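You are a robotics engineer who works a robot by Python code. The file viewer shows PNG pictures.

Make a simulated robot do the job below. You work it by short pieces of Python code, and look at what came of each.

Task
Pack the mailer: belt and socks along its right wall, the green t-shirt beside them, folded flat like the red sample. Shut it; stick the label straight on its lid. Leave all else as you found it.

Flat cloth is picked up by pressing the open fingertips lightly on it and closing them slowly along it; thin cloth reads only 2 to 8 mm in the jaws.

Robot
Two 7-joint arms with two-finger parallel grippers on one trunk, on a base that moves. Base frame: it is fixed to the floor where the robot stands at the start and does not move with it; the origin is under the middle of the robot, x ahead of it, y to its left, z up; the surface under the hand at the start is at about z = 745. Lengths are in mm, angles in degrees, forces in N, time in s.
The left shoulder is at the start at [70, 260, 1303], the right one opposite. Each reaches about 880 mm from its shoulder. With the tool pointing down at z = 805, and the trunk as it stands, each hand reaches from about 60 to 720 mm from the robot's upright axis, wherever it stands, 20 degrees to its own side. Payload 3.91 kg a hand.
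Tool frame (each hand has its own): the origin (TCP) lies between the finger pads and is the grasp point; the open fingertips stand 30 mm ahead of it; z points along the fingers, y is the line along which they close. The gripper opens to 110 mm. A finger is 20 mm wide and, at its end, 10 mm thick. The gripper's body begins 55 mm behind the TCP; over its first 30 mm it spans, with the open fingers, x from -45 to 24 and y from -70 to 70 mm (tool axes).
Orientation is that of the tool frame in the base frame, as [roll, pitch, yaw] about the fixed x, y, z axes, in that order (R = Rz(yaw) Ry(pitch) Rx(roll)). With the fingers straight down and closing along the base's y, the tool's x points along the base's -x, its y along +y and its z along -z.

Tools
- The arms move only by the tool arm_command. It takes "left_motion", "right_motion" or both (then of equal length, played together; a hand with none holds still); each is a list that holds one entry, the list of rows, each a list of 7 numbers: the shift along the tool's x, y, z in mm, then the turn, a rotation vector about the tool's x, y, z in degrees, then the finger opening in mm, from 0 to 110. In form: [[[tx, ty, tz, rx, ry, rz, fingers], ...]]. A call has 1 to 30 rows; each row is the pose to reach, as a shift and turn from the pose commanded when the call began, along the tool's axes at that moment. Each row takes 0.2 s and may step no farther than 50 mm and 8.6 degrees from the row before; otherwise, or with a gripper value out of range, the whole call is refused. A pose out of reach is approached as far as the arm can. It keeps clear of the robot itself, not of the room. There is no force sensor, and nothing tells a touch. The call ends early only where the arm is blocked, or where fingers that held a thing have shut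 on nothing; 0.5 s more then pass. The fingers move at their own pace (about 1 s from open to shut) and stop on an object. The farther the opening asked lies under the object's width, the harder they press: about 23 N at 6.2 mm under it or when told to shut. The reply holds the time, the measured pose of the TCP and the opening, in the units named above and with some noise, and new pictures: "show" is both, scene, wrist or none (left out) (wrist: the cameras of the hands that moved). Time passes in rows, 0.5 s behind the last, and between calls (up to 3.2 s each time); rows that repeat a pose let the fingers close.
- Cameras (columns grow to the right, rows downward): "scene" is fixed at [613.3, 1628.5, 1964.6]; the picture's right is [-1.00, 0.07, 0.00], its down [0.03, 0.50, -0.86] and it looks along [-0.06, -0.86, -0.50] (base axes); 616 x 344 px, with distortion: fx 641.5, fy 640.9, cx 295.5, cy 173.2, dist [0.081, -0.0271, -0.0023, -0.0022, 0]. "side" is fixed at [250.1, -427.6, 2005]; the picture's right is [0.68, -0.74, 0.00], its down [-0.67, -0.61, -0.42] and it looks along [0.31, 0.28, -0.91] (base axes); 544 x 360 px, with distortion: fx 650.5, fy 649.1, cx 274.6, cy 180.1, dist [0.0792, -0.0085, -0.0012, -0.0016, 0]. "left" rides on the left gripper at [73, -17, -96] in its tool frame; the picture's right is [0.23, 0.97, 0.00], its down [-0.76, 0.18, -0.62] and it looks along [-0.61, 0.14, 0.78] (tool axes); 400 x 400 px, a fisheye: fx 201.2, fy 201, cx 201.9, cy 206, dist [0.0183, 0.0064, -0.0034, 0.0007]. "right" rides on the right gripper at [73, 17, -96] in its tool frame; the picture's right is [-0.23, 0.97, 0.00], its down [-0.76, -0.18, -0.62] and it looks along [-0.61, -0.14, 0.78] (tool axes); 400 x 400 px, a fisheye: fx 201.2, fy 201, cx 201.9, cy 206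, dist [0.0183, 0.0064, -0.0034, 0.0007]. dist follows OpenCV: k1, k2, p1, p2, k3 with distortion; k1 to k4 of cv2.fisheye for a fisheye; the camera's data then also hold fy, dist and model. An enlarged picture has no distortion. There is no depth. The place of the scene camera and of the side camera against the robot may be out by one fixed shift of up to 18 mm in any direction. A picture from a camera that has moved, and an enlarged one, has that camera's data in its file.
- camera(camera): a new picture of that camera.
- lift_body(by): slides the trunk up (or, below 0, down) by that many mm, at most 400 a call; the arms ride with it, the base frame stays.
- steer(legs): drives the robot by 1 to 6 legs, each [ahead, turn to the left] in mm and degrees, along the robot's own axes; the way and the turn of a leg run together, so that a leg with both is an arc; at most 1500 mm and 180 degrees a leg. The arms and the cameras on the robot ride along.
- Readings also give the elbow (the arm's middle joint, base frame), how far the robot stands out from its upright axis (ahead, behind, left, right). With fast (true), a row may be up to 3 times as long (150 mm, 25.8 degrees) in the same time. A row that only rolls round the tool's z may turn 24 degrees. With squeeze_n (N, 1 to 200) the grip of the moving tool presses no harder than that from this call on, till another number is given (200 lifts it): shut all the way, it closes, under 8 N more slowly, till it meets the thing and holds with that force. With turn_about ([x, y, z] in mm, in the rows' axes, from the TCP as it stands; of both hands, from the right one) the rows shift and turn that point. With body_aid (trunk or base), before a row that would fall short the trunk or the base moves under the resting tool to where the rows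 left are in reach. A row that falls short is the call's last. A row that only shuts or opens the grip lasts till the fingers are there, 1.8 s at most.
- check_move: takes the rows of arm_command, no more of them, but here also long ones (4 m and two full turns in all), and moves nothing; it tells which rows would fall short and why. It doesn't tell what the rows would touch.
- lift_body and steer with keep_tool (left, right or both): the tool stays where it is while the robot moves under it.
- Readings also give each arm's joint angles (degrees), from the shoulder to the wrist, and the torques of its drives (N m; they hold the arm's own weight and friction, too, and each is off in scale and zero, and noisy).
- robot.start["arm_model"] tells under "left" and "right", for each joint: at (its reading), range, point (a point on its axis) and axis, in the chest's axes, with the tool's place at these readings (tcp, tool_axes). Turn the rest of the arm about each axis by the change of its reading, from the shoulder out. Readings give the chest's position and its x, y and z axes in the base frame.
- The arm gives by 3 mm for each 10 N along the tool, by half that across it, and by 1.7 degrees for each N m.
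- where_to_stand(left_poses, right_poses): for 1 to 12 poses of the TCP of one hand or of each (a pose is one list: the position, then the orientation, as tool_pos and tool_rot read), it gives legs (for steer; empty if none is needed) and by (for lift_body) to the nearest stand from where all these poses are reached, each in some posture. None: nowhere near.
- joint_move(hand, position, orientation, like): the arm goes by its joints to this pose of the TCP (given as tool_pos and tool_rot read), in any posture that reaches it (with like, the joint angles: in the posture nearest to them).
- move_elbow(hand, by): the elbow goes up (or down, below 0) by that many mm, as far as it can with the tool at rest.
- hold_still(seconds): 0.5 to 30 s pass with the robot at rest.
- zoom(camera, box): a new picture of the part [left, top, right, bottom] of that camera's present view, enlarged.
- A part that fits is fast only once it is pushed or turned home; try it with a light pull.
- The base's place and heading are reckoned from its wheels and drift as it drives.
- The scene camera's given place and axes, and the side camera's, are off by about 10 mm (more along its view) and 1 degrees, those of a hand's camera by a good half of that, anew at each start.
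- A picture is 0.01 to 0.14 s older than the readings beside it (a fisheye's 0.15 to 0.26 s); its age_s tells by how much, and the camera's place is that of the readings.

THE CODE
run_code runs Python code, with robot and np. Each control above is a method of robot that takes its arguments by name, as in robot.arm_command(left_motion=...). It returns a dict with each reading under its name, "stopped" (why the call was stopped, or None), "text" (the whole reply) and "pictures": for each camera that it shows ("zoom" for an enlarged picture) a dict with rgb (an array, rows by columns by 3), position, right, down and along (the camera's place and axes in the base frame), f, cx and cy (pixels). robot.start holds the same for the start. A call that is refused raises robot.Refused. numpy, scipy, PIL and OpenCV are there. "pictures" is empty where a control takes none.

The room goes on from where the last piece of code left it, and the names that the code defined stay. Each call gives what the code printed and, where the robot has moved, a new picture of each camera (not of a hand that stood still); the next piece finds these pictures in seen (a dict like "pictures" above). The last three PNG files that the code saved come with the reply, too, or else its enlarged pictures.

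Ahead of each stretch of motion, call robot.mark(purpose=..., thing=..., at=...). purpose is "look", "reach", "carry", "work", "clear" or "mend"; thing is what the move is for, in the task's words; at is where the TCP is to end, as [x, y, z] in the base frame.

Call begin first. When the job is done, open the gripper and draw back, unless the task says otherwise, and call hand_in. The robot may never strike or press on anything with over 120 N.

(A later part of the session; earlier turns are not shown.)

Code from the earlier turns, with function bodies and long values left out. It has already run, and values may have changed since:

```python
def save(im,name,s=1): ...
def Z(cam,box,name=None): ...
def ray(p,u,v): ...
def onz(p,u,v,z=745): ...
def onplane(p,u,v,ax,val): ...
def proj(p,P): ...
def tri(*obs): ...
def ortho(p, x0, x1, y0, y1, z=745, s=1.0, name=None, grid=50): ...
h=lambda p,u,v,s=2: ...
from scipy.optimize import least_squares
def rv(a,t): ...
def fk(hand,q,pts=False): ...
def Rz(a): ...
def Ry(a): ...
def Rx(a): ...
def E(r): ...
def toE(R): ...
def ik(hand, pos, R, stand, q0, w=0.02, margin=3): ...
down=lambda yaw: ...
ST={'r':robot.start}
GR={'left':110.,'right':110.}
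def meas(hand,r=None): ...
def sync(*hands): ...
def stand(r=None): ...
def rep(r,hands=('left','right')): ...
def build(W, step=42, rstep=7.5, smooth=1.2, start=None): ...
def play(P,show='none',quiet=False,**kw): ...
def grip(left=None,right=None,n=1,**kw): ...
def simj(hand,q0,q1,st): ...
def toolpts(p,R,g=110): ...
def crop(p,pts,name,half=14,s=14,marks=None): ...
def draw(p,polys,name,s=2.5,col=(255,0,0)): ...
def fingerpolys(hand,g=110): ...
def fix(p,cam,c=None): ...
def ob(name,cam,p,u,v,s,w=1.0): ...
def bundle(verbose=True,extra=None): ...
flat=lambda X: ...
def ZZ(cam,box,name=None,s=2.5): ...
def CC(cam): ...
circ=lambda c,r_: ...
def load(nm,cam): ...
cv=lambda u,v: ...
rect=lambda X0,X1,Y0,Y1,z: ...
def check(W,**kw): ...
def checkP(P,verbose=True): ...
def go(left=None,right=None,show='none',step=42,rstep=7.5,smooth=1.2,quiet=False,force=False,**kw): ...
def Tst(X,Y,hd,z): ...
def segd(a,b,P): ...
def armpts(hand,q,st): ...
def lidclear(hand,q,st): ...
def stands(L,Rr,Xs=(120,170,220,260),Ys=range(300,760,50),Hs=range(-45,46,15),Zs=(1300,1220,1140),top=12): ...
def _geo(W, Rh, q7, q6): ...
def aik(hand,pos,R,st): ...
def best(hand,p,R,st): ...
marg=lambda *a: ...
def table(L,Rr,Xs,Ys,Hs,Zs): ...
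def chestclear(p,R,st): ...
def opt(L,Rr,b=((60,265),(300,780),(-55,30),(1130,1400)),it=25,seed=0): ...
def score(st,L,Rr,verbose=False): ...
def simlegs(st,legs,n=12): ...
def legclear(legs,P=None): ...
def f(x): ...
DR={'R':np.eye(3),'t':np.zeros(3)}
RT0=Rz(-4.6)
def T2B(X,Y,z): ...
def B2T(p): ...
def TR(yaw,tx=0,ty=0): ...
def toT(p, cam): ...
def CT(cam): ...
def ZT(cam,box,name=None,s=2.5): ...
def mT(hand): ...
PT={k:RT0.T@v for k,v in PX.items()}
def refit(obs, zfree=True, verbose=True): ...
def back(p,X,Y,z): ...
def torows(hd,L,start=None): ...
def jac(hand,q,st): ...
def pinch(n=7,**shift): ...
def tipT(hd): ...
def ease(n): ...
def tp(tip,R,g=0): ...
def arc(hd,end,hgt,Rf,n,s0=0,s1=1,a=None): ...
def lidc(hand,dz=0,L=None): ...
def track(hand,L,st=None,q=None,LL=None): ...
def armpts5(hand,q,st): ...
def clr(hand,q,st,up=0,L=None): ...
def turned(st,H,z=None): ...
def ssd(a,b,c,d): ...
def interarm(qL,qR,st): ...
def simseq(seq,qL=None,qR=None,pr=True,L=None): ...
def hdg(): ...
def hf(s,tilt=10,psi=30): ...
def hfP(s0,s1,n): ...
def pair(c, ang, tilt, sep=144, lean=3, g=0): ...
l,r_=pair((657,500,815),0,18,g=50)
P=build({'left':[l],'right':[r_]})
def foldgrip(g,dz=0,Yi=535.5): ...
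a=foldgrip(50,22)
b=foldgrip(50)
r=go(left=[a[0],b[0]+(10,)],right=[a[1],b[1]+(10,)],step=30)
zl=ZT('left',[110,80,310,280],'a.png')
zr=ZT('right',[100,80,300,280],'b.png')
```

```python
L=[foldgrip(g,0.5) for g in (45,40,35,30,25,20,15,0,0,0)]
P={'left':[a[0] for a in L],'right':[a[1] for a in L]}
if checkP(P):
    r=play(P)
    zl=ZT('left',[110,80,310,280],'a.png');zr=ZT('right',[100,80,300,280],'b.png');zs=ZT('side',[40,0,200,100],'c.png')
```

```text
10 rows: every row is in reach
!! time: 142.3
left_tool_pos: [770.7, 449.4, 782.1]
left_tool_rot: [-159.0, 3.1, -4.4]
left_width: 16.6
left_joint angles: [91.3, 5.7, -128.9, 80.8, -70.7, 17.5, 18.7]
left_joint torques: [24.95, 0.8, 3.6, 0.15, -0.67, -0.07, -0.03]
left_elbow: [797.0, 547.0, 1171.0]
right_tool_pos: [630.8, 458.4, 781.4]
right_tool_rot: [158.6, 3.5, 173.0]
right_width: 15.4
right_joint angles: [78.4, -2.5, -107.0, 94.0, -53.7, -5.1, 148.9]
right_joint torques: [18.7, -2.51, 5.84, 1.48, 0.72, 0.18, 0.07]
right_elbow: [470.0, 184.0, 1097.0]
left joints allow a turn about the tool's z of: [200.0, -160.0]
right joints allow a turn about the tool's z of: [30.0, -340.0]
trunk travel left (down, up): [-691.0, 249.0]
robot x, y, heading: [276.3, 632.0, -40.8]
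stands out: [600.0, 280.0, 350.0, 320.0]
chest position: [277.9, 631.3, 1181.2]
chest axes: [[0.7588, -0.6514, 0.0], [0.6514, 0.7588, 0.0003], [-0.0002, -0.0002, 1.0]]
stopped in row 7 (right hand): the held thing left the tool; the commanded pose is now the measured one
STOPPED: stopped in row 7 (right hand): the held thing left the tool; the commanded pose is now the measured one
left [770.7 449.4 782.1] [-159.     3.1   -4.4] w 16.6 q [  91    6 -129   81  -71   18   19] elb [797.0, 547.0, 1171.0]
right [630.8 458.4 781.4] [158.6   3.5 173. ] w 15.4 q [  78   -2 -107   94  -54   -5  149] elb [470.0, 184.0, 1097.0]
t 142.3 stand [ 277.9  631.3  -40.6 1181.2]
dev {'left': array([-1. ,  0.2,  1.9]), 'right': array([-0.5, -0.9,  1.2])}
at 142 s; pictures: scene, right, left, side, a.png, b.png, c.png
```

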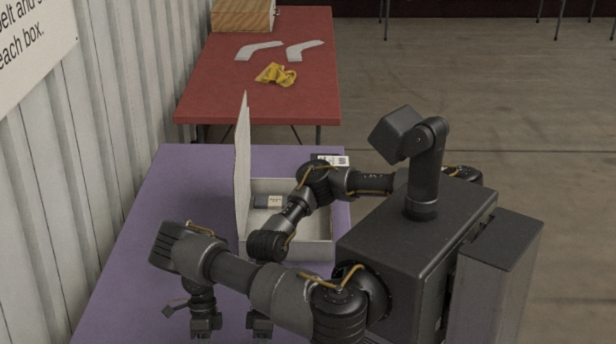

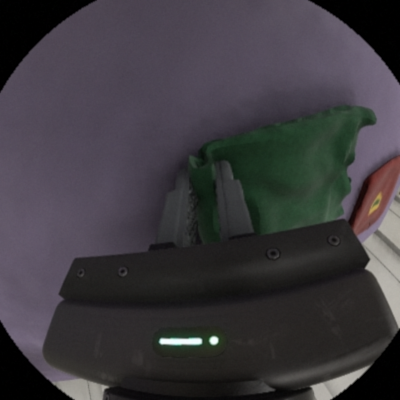

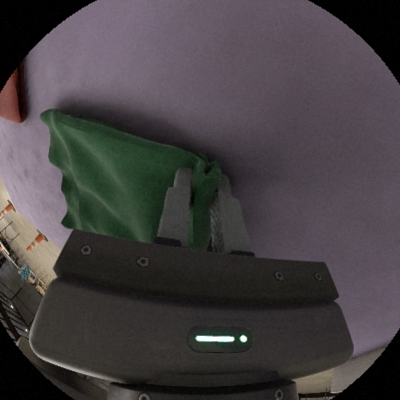

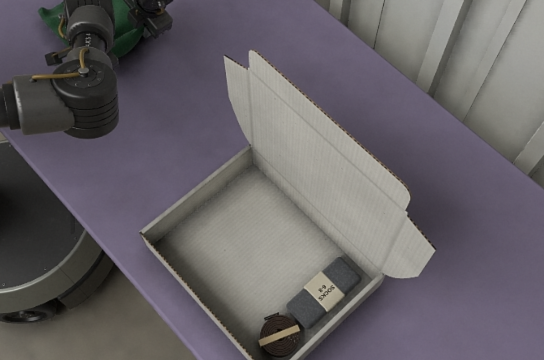

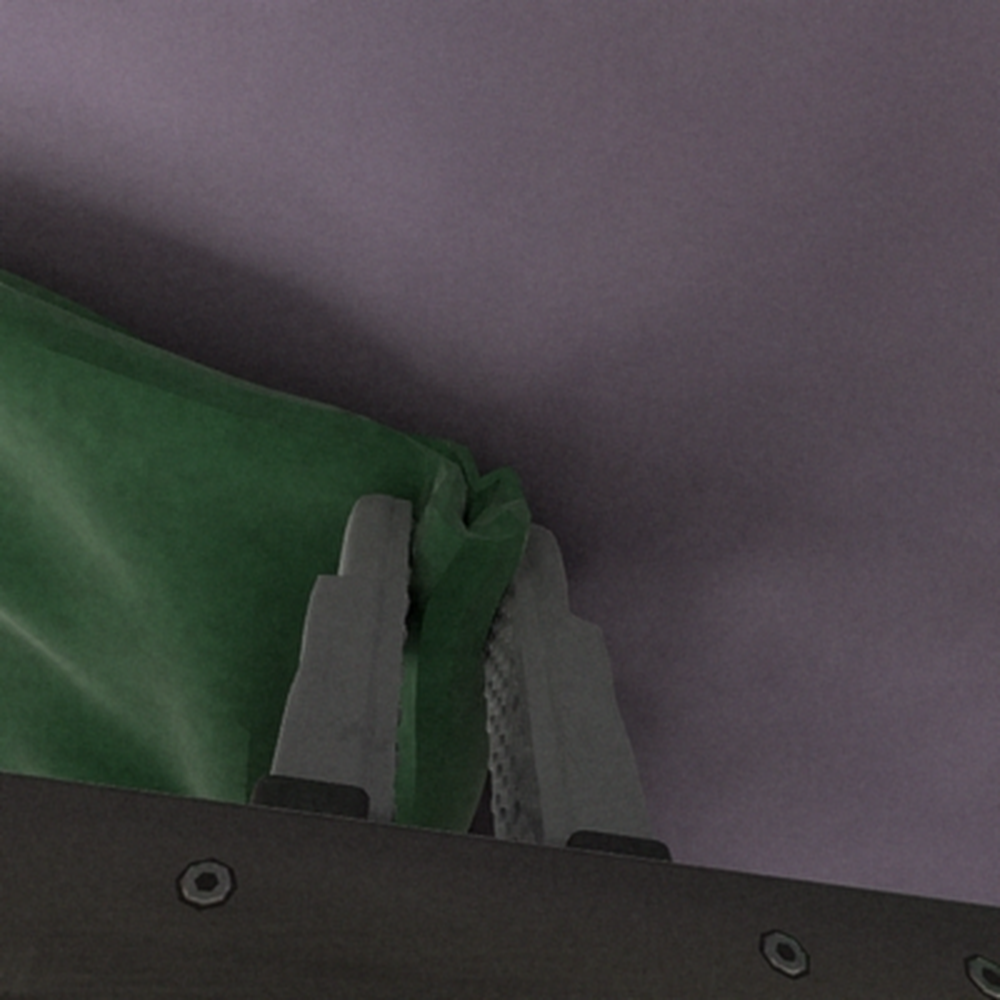

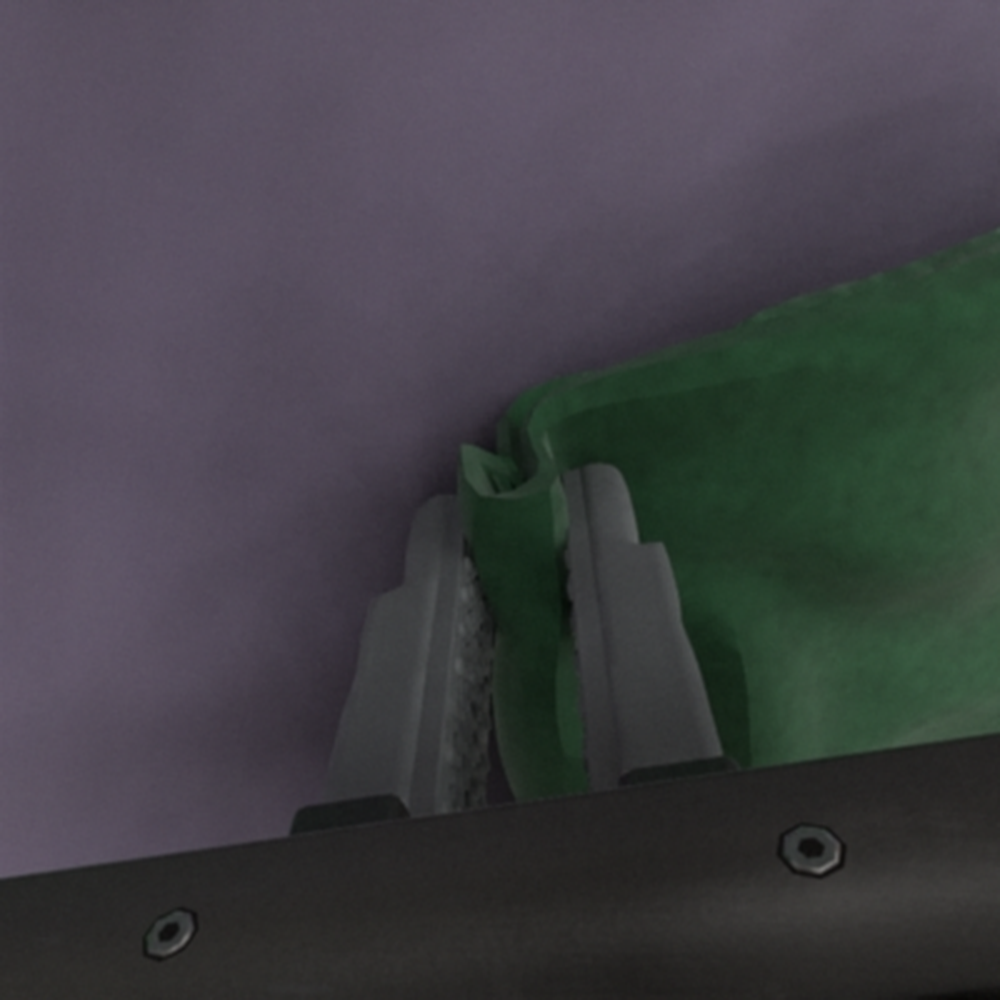

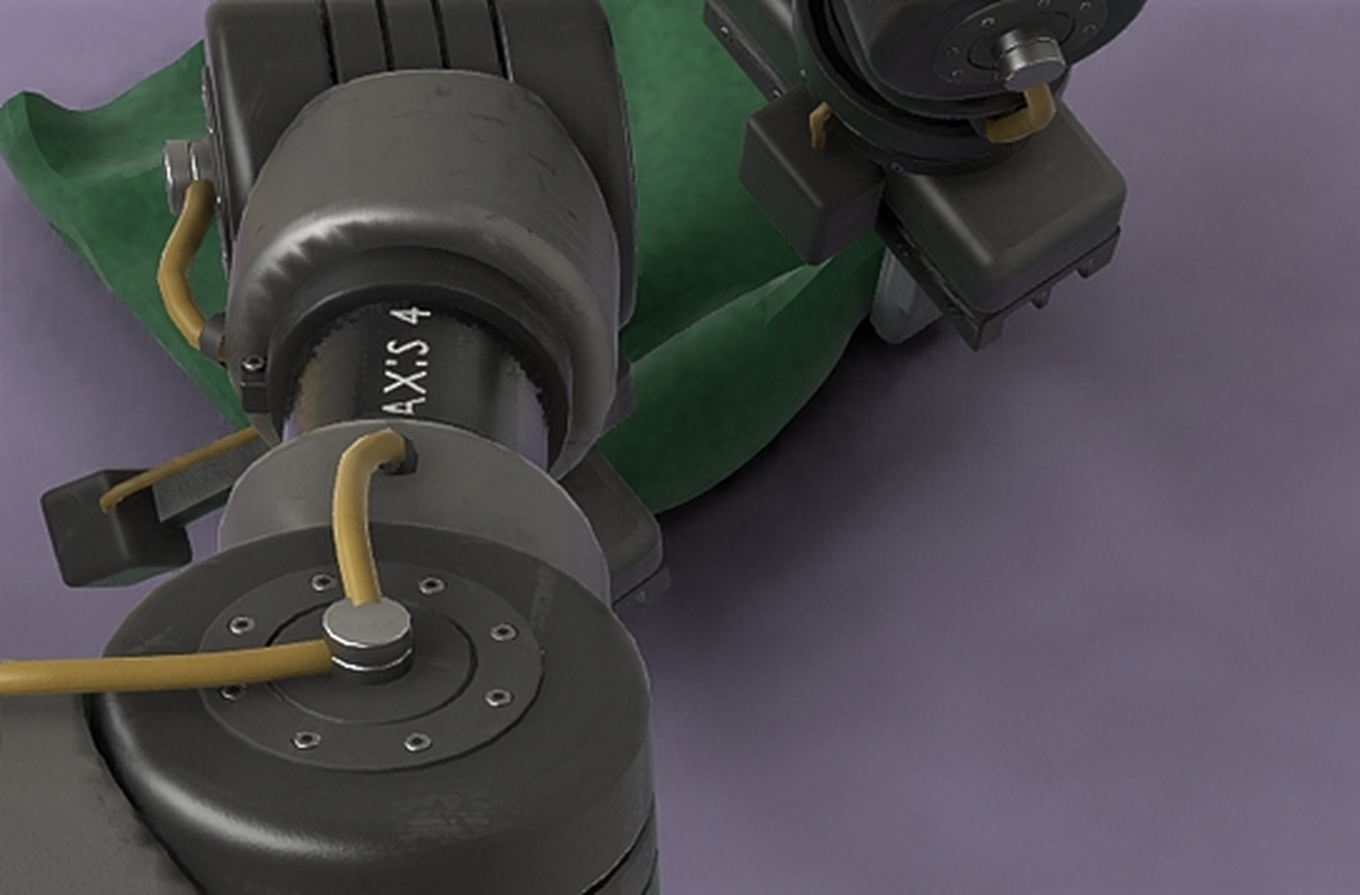

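```python
sync();GR.update(left=15,right=15)
r=grip(left=0,right=0,squeeze_n=200)
zl=ZT('left',[110,80,310,280],'a.png');zr=ZT('right',[100,80,300,280],'b.png')
print(tipT('left'),tipT('right'))
```

```text
left [770.8 450.  783.4] [-158.9    3.    -4.2] w 12.6 q [  91    6 -129   81  -71   18   19] elb [798.0, 547.0, 1171.0]
right [630.6 458.8 781.9] [158.8   3.7 173.1] w 11.0 q [  78   -2 -107   94  -54   -6  149] elb [471.0, 184.0, 1097.0]
t 143.4 stand [ 277.7  631.7  -40.6 1181.2]
dev {'left': array([0.1, 0.6, 1.3]), 'right': array([-0.2,  0.4,  0.5])}
[723.1 531.  754.1] [586.7 526.2 753.5]
at 144 s; pictures: scene, right, left, side, a.png, b.png
```

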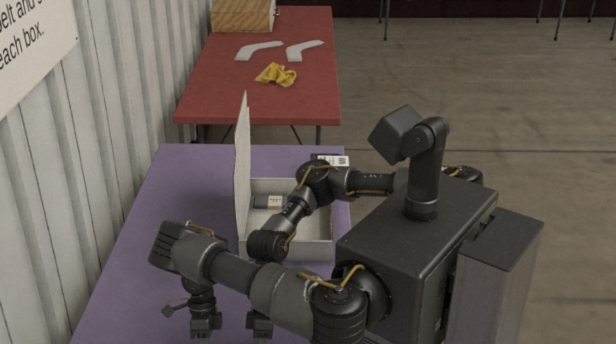

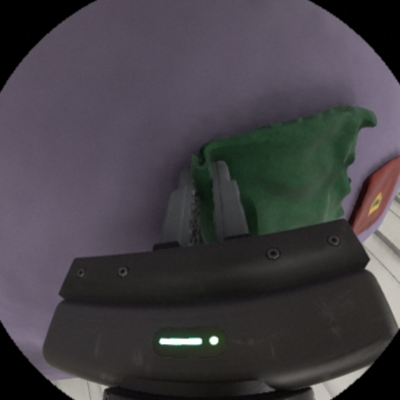

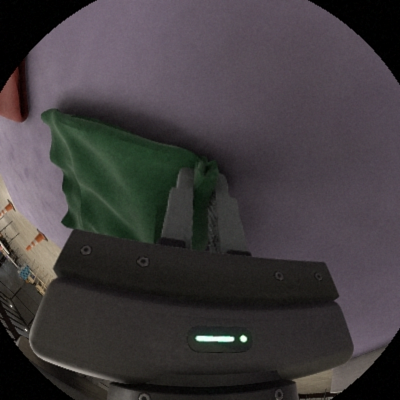

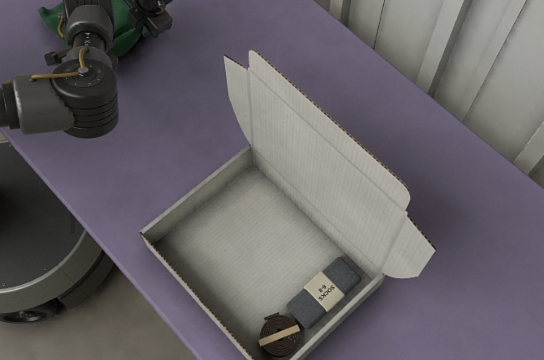

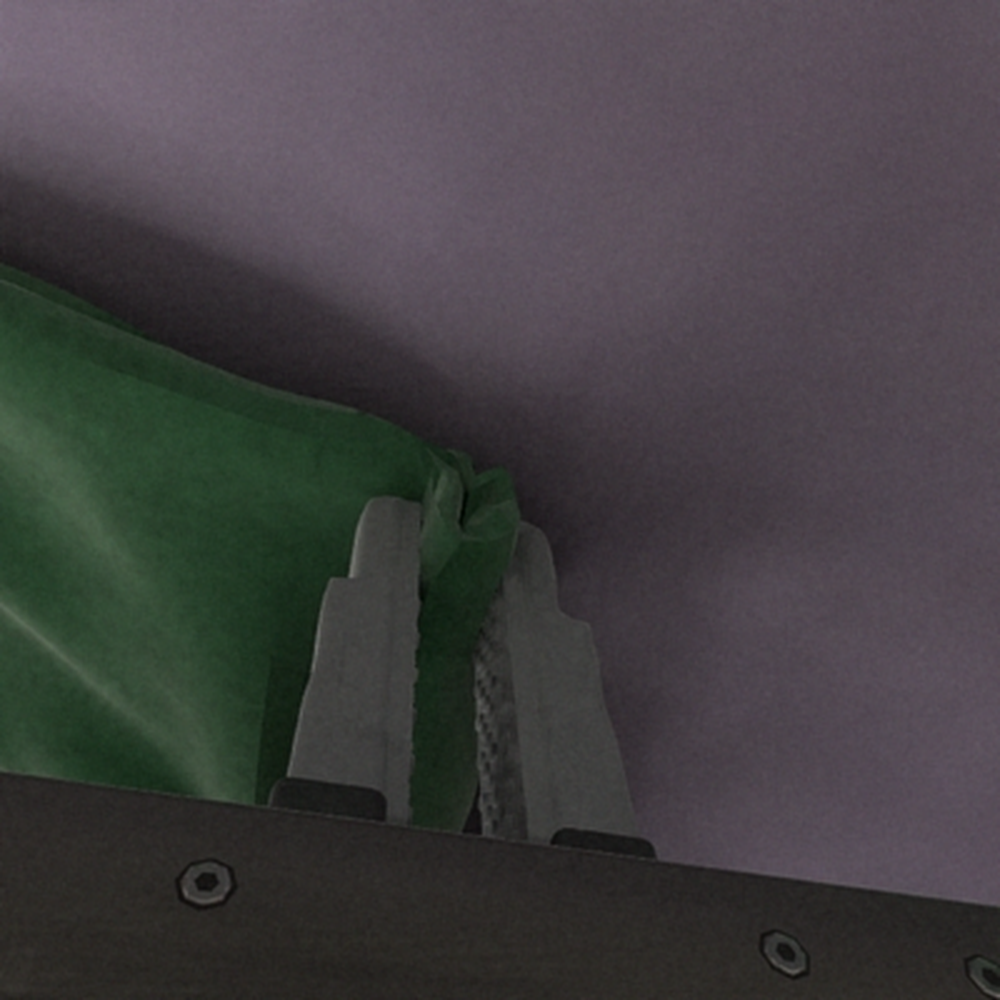

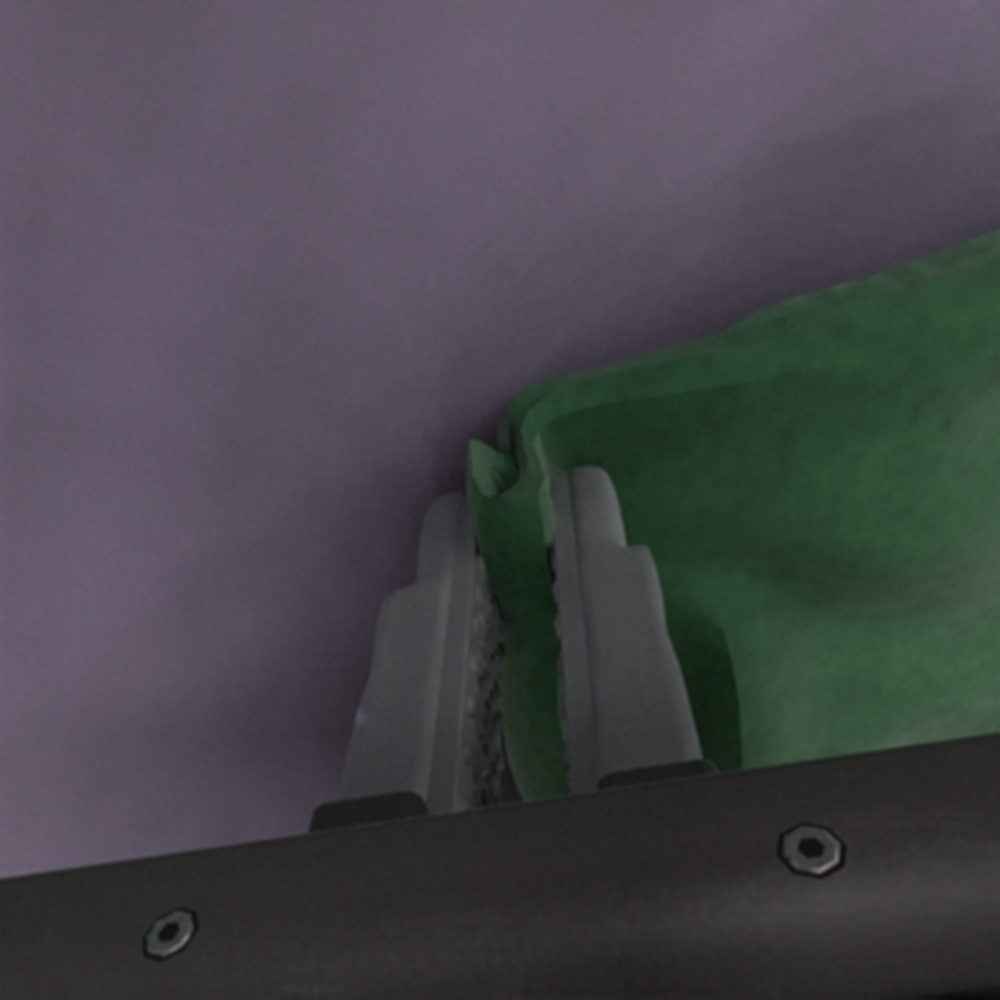

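```python
robot.mark(purpose='carry',thing='green t-shirt',at=[float(a) for a in T2B(458,10,795)])
a=pair((655,535,800),0,14,sep=139,lean=4);b=pair((655,540,860),0,5,sep=140,lean=4)
r=go(left=[a[0],b[0]],right=[a[1],b[1]],step=22)
zs=ZT('side',[40,0,200,100],'c.png')
if not r['stopped'] and min(r['left_width'],r['right_width'])>6:
    r=robot.lift_body(by=235);rep(r);sync()
    zl=ZT('left',[100,60,320,280],'a.png');zr=ZT('right',[90,60,310,280],'b.png');zc=ZT('scene',[130,200,370,344],'c.png')
```

```text
left [774.8 466.7 889.3] [-175.     4.2   -5.3] w 10.9 q [ 104   23 -120  106  -66   12   25] elb [849.0, 649.0, 1255.0]
right [632.2 481.2 888.9] [175.2   3.6 174.1] w 10.4 q [  94  -15 -101   99  -72   -1  169] elb [516.0, 254.0, 1205.0]
t 145.4 stand [ 278.4  631.2  -40.6 1185.3]
dev {'left': array([ 0.2,  0.6, -0.5]), 'right': array([ 1. ,  0.6, -0.9])}
left [ 776.   466.  1123.1] [-175.     4.2   -5.3] w 10.9 q [ 104   23 -119  105  -67   12   25] elb [849.0, 649.9, 1488.0]
right [ 632.6  480.8 1123.3] [175.2   3.6 174.1] w 10.4 q [  94  -15 -101   99  -72    0  169] elb [516.0, 253.0, 1439.0]
t 149.4 stand [ 279.1  631.3  -40.6 1416.3]
at 151 s; pictures: scene, right, left, side, a.png, b.png, c.png
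```

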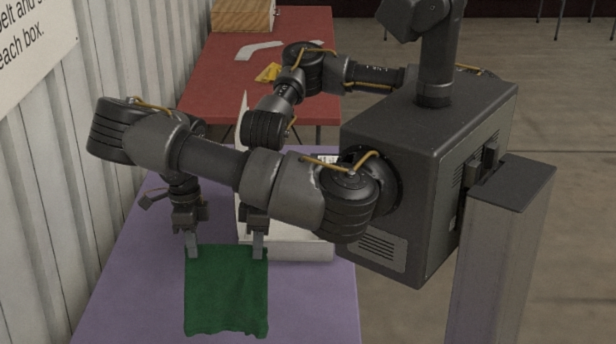

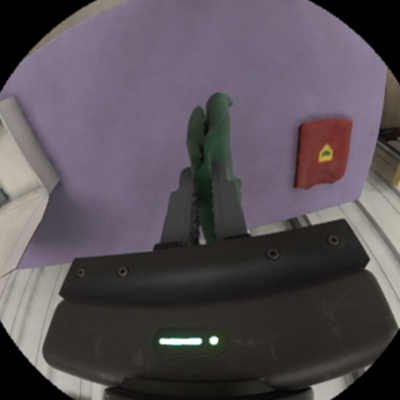

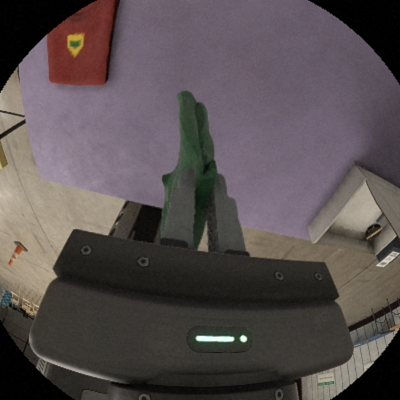

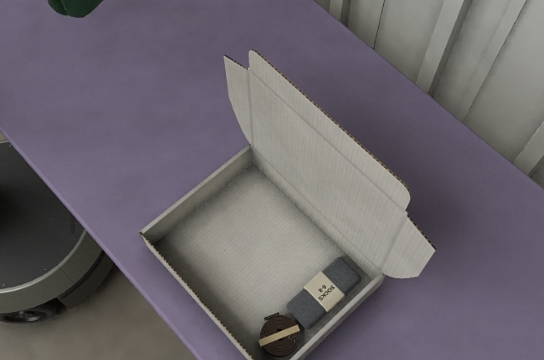

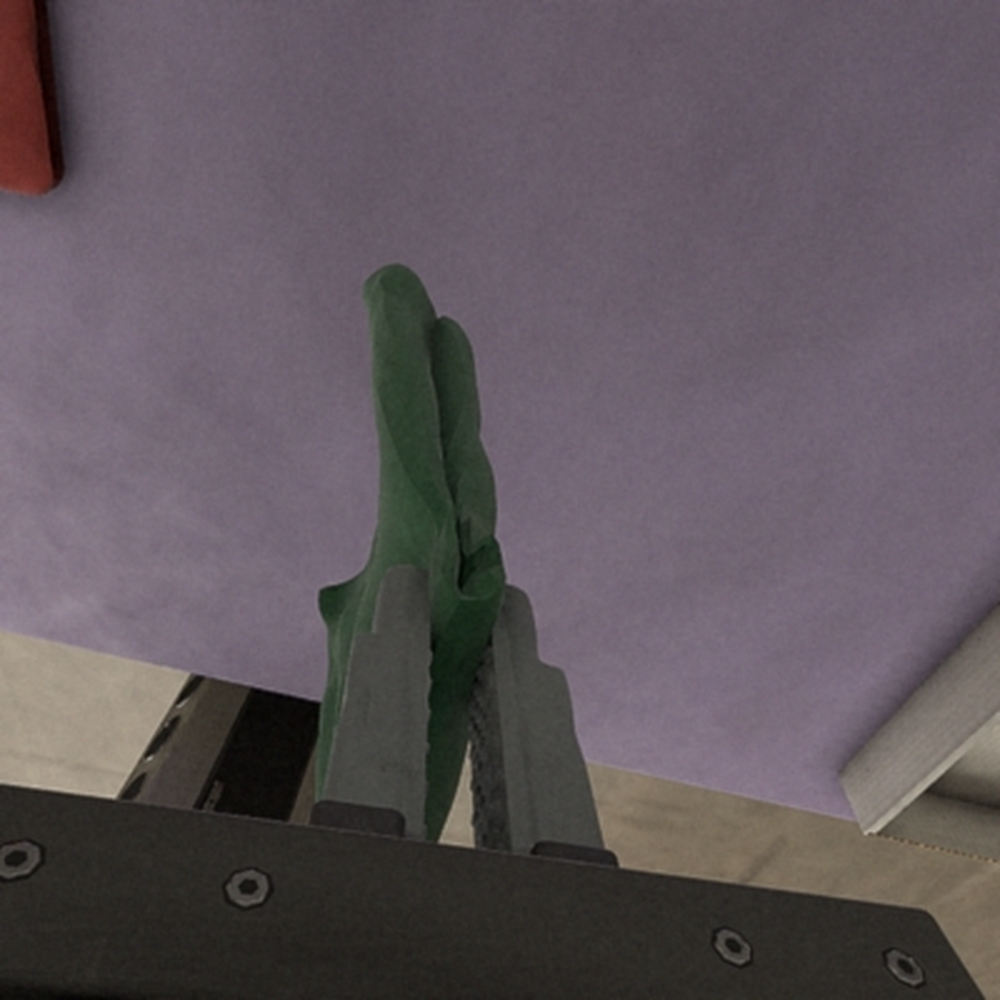

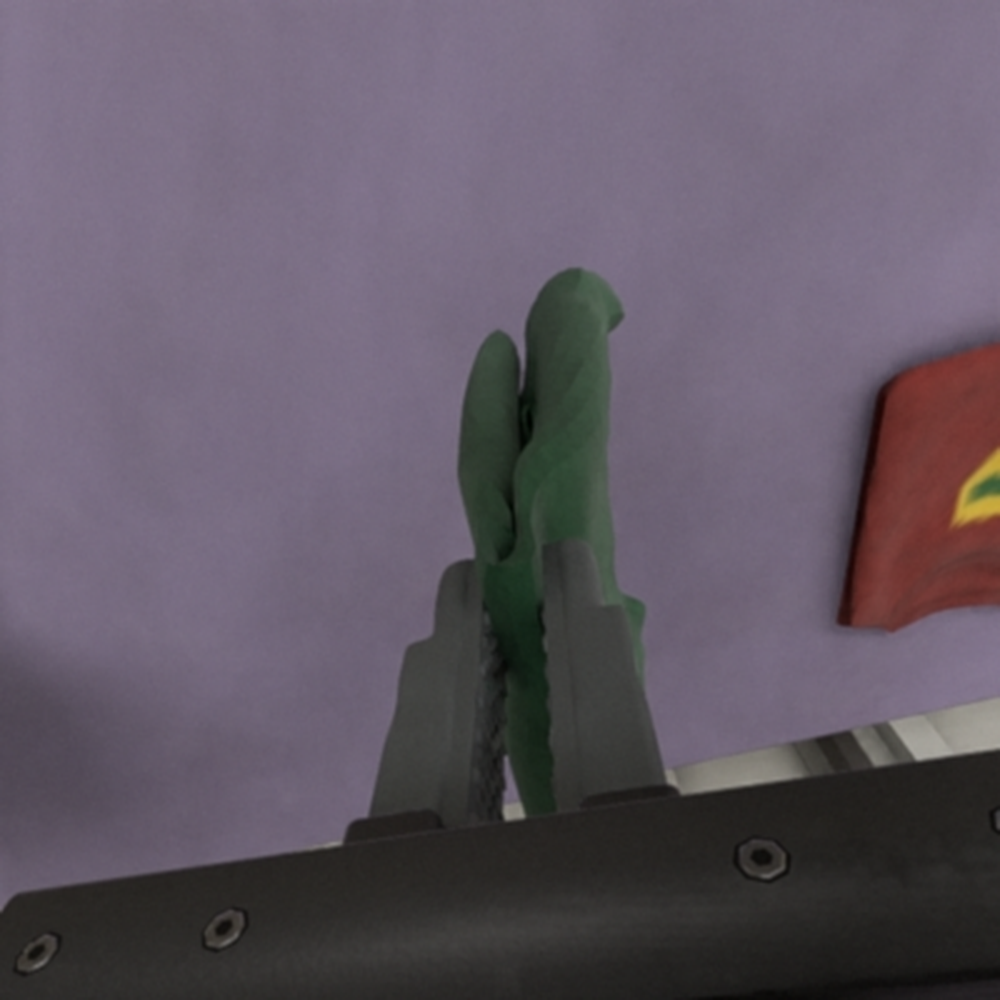

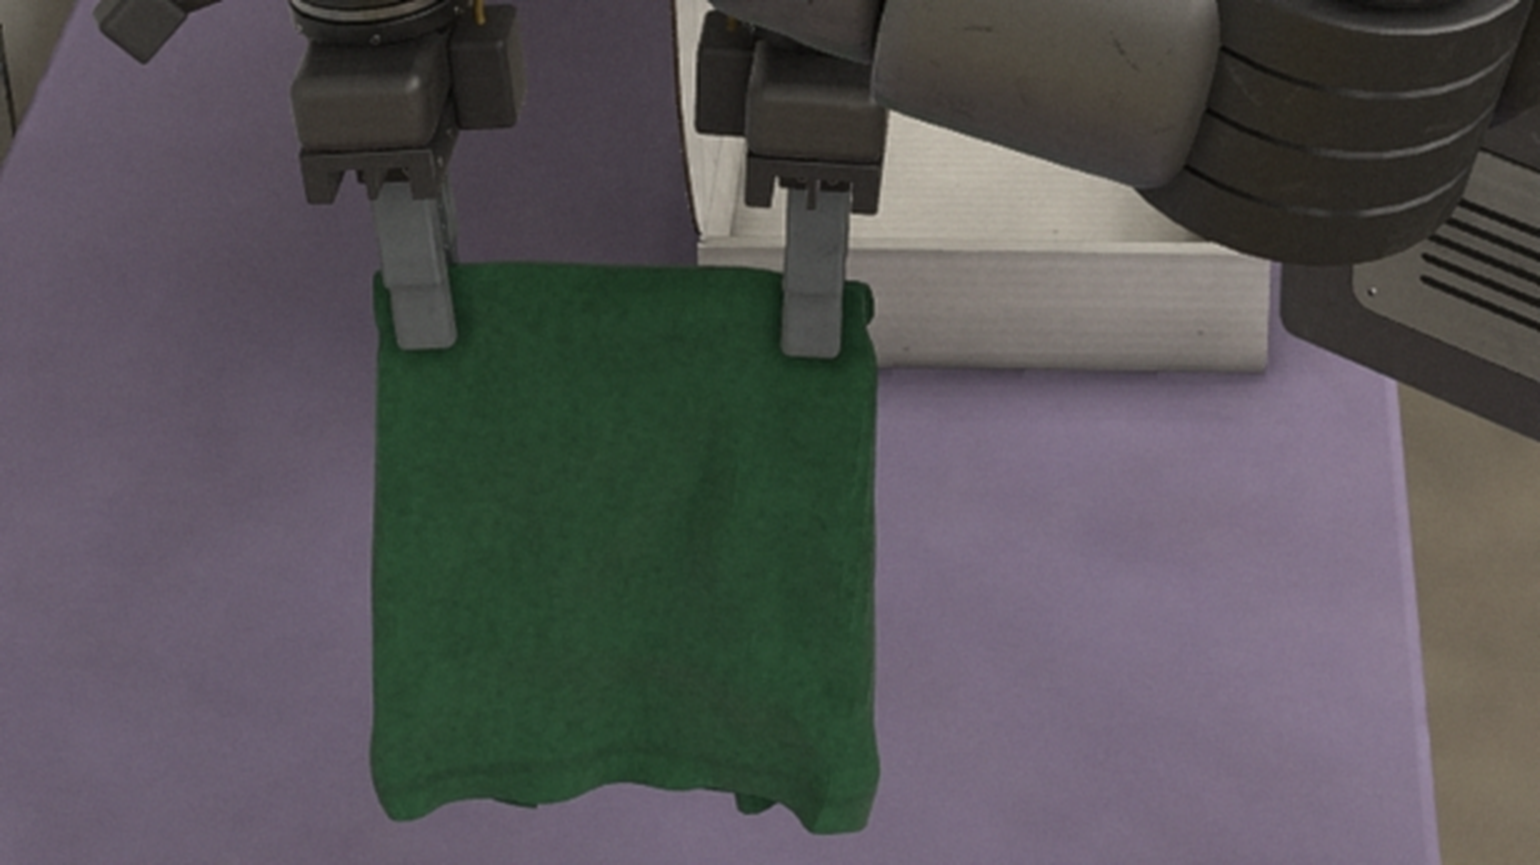

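```python
print([onplane(*h(zc,u,v,2.5),1,548) for u,v in((400,820),(835,833),(630,783),(750,812),(620,263),(425,348))])
H=hdg();cA=(tipT('left')+tipT('right'))/2;cB=B2T(np.r_[stand()[:2],0])+Rz(H)@[410,0,1090]
def pairP(fn,n):
    L=[fn(e) for e in ease(n)];return {'left':[a[0] for a in L],'right':[a[1] for a in L]}
P=pairP(lambda e:pair(cA+(cB-cA)*e,(90+H)*e,5*(1-e),sep=140,lean=4+2*e),14)
if checkP(P): r=play(P)
def planlegs(X,Y,Hd,a1,a3,t0):
    p=T2B(X,Y,0);hb=turned(stand(),Hd)[2]
    mk=lambda x:[[a1,float(x[0])],[float(x[1]),0],[a3,float(hb-stand()[2]-x[0])]]
    f=lambda x:np.array(simlegs(stand(),mk(x))[-1][:2])-p[:2]
    return mk(least_squares(f,[t0,500]).x)
legs=planlegs(100,-72,0,100,100,-70);print(legs)
qL=np.array(ST['r']['left_joint angles']);qR=np.array(ST['r']['right_joint angles'])
print([min(clr('left',qL,s)+clr('right',qR,s)) for s in simlegs(stand(),legs,8)])
```

```text
[array([758.9, 548. , 860.3]), array([586.6, 548. , 856.4]), array([666.5, 548. , 881.5]), array([619.9, 548. , 867. ]), array([ 656.7,  548. , 1132.9]), array([ 730.3,  548. , 1093.6])]
14 rows: every row is in reach
left [ 636.9  420.2 1120. ] [-180.     6.    49.4] w 9.7 q [  98   14 -108  120  -67   -3  105] elb [823.0, 587.0, 1457.0]
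right [ 541.   309.5 1119.7] [-179.9    6.3 -131. ] w 9.8 q [  98   14 -108  120  -66   -3  105] elb [403.0, 98.0, 1456.0]
t 157.4 stand [ 278.7  631.5  -40.6 1415.4]
dev {'left': array([-0.9,  0.5,  0.2]), 'right': array([-1.5,  0.8, -0.1])}
[[100, -74.17128991080227], [598.7062829260178, 0], [100, 109.06254488687958]]
[283, 263, 250, 238, 249, 290, 351, 390, 393, 396, 399, 407, 425, 444, 464, 485, 463, 410, 346, 263, 209, 177, 168, 175]
at 158 s; pictures: scene, right, left, side
```

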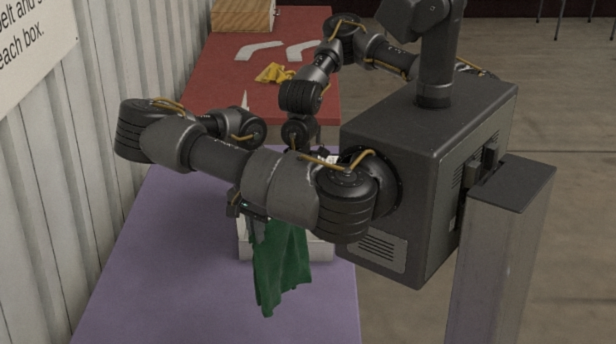

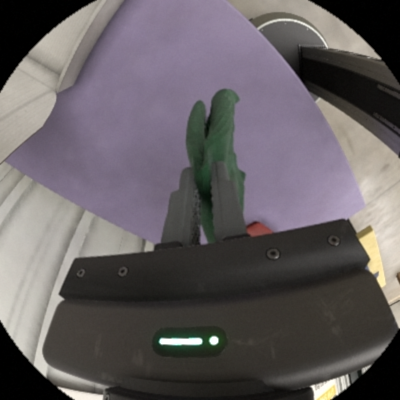

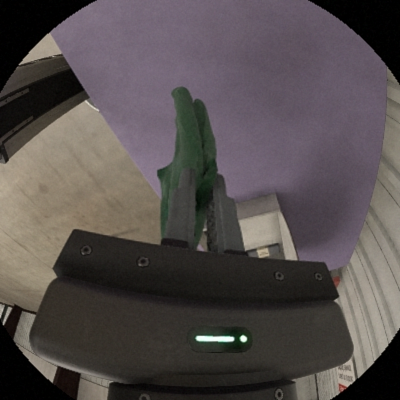

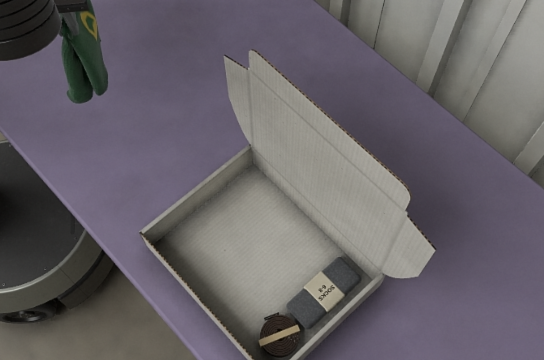

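```python
zl0=ZT('left',[100,60,320,280],'c.png')
r=robot.steer(legs=legs);rep(r);sync();print(hdg(),B2T(np.r_[stand()[:2],0]))
Lr=CC('left');Rr_=CC('right')
bxT=[PT[n] for n in ('FLt','BLt','BRt','FRt','FLt')]
draw(Lr,[[T2B(*p) for p in bxT]],'a.png');draw(Rr_,[[T2B(*p) for p in bxT],[T2B(*PT[n]) for n in('lab1','lab2','lab3','lab4','lab1')]],'b.png')
```

```text
STOPPED: stopped in leg 1: the robot was blocked (the scanner: something stands in the base's way); the commanded pose is now the measured one
left [ 458.7  203.2 1120.3] [-180.    6.   12.] w 9.7 q [  98   14 -108  120  -67   -3  105] elb [708.0, 222.0, 1457.0]
right [ 315.7  174.  1119.8] [-179.9    6.3 -168.4] w 9.8 q [  98   14 -108  120  -67   -3  105] elb [78.0, 91.0, 1456.0]
t 164.6 stand [ 303.4  589.4  -78.2 1415.4]
-72.41928352370965 [245.9 612.7   0. ]
at 165 s; pictures: scene, right, left, side, c.png, a.png, b.png
```

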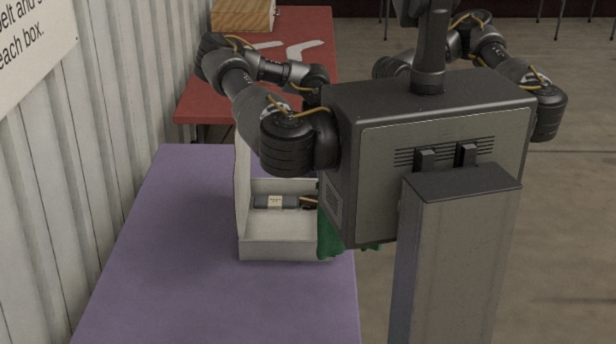

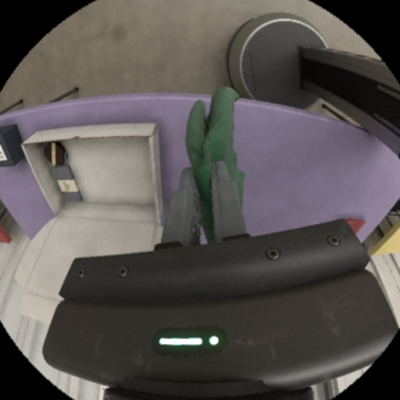

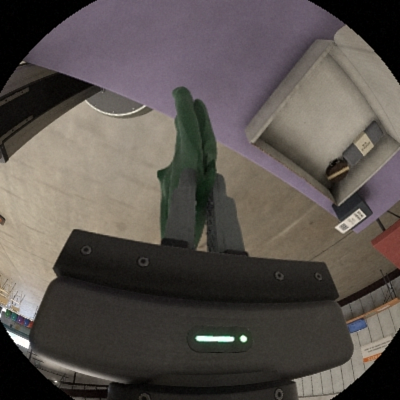

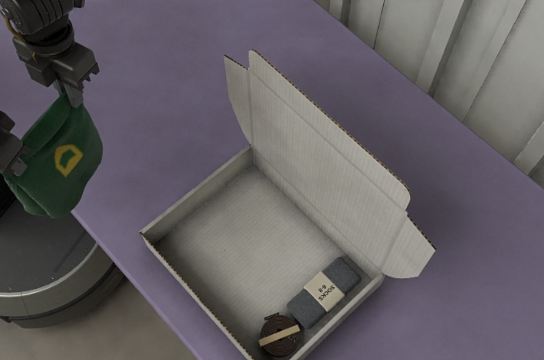

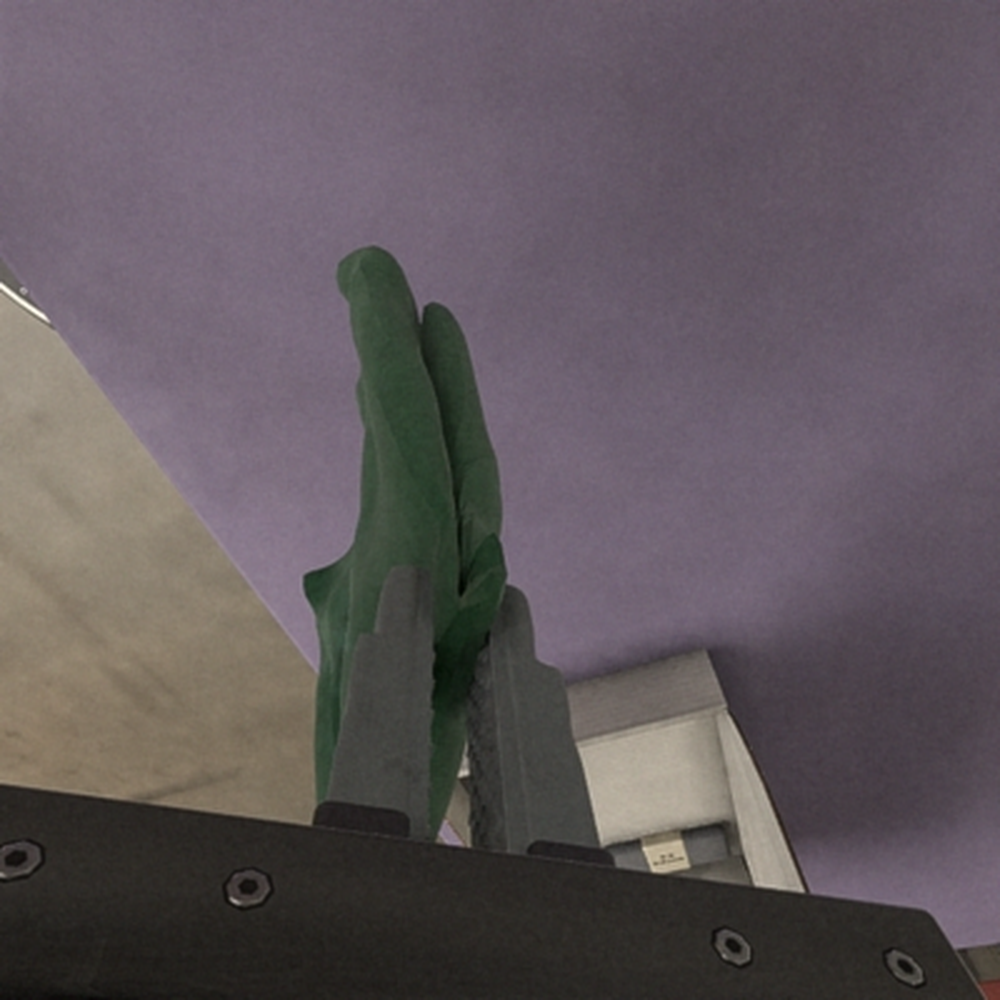

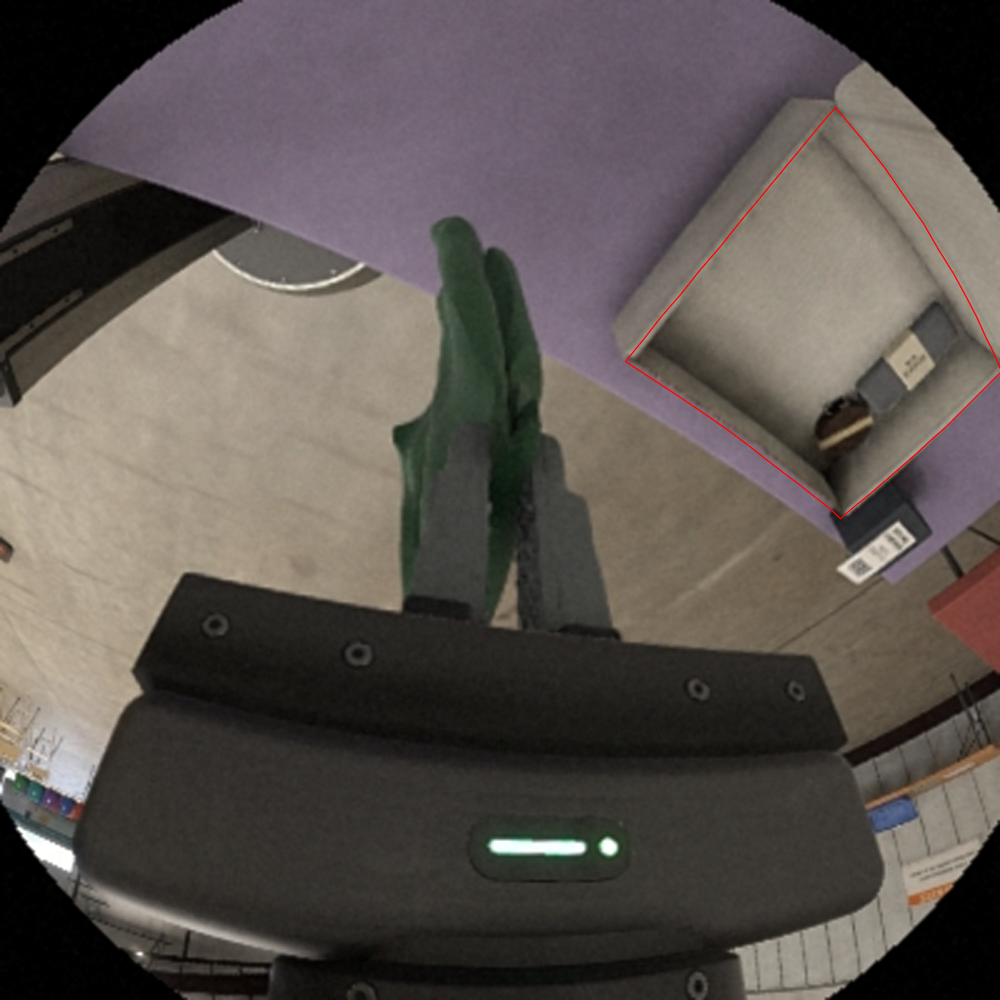

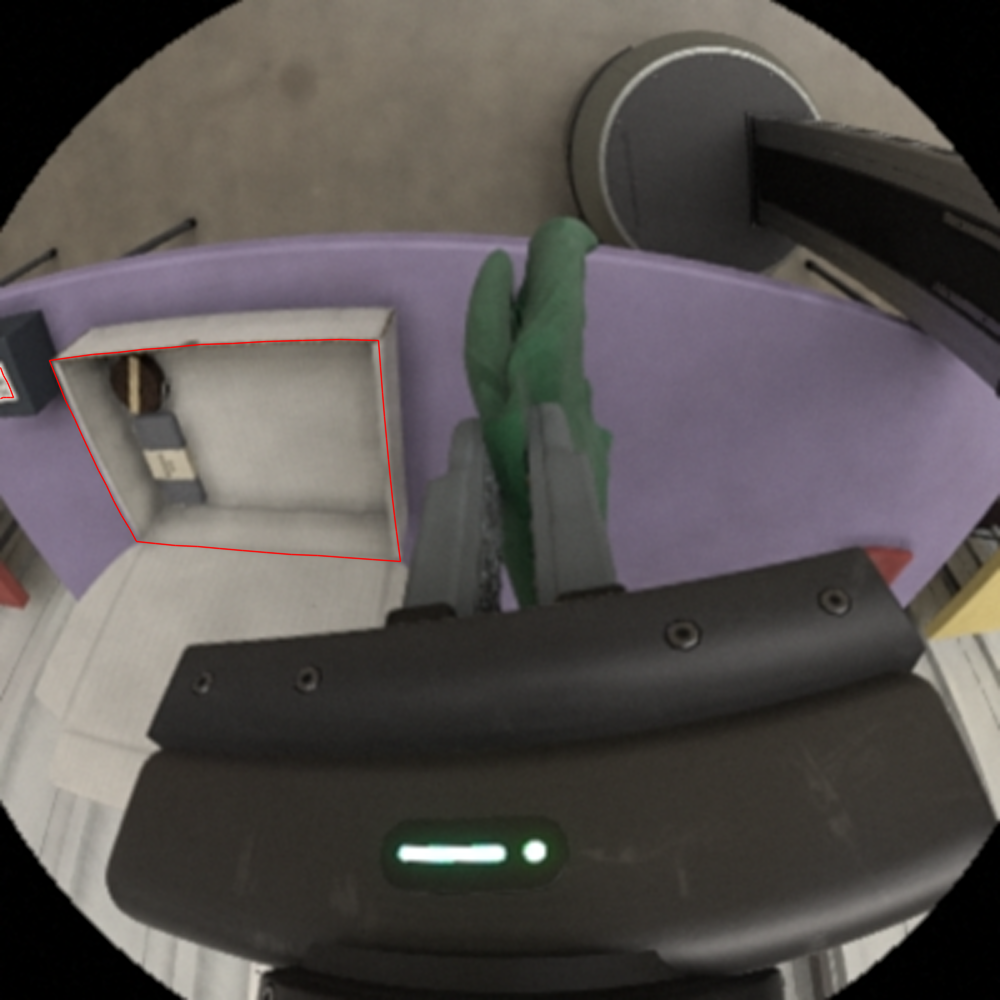

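```python
import inspect
a=robot.camera(camera='scene')['pictures']['scene'];b=robot.camera(camera='side')['pictures']['side']
from PIL import Image
Image.fromarray(a['rgb']).resize((1232,688),Image.LANCZOS).save('s1.png')
Image.fromarray(b['rgb']).resize((1088,720),Image.LANCZOS).save('s2.png')
print(B2T(np.array([304.6,589,0])),hdg(),DR)
print(robot.start['text'][:1500])
```

```text
[247.1 612.5   0. ] -72.41928352370965 {'R': array([[ 1.,  0.,  0.],
       [-0.,  1.,  0.],
       [ 0.,  0.,  1.]]), 't': array([-2.7,  4.4,  0. ])}
time: 0.0
left_tool_pos: [520.1, 90.6, 885.2]
left_tool_rot: [180.0, 0.1, -179.9]
left_width: 110.0
left_joint angles: [23.3, -8.6, -18.6, 90.2, -0.7, -115.0, 21.1]
left_joint torques: [18.72, -4.06, -0.32, 11.34, 0.03, 0.02, 0.02]
left_elbow: [245.0, 194.0, 972.0]
right_tool_pos: [381.5, -336.3, 935.3]
right_tool_rot: [-180.0, 0.0, 179.7]
right_width: 110.0
right_joint angles: [81.2, 54.5, -102.4, 126.2, -77.0, -15.6, 160.7]
right_joint torques: [15.38, 1.69, 5.2, 1.84, 0.07, 0.02, 0.0]
right_elbow: [310.0, -551.0, 1259.0]
trunk travel left (down, up): [-813.0, 127.0]
robot x, y, heading: [0.9, -2.4, -0.2]
stands out: [570.0, 280.0, 320.0, 620.0]
chest position: [0.2, -0.1, 1302.8]
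chest axes: [[1.0, 0.0, -0.0002], [0.0, 1.0, 0.0002], [0.0002, -0.0002, 1.0]]
at 165 s; pictures: s1.png, s2.png
```

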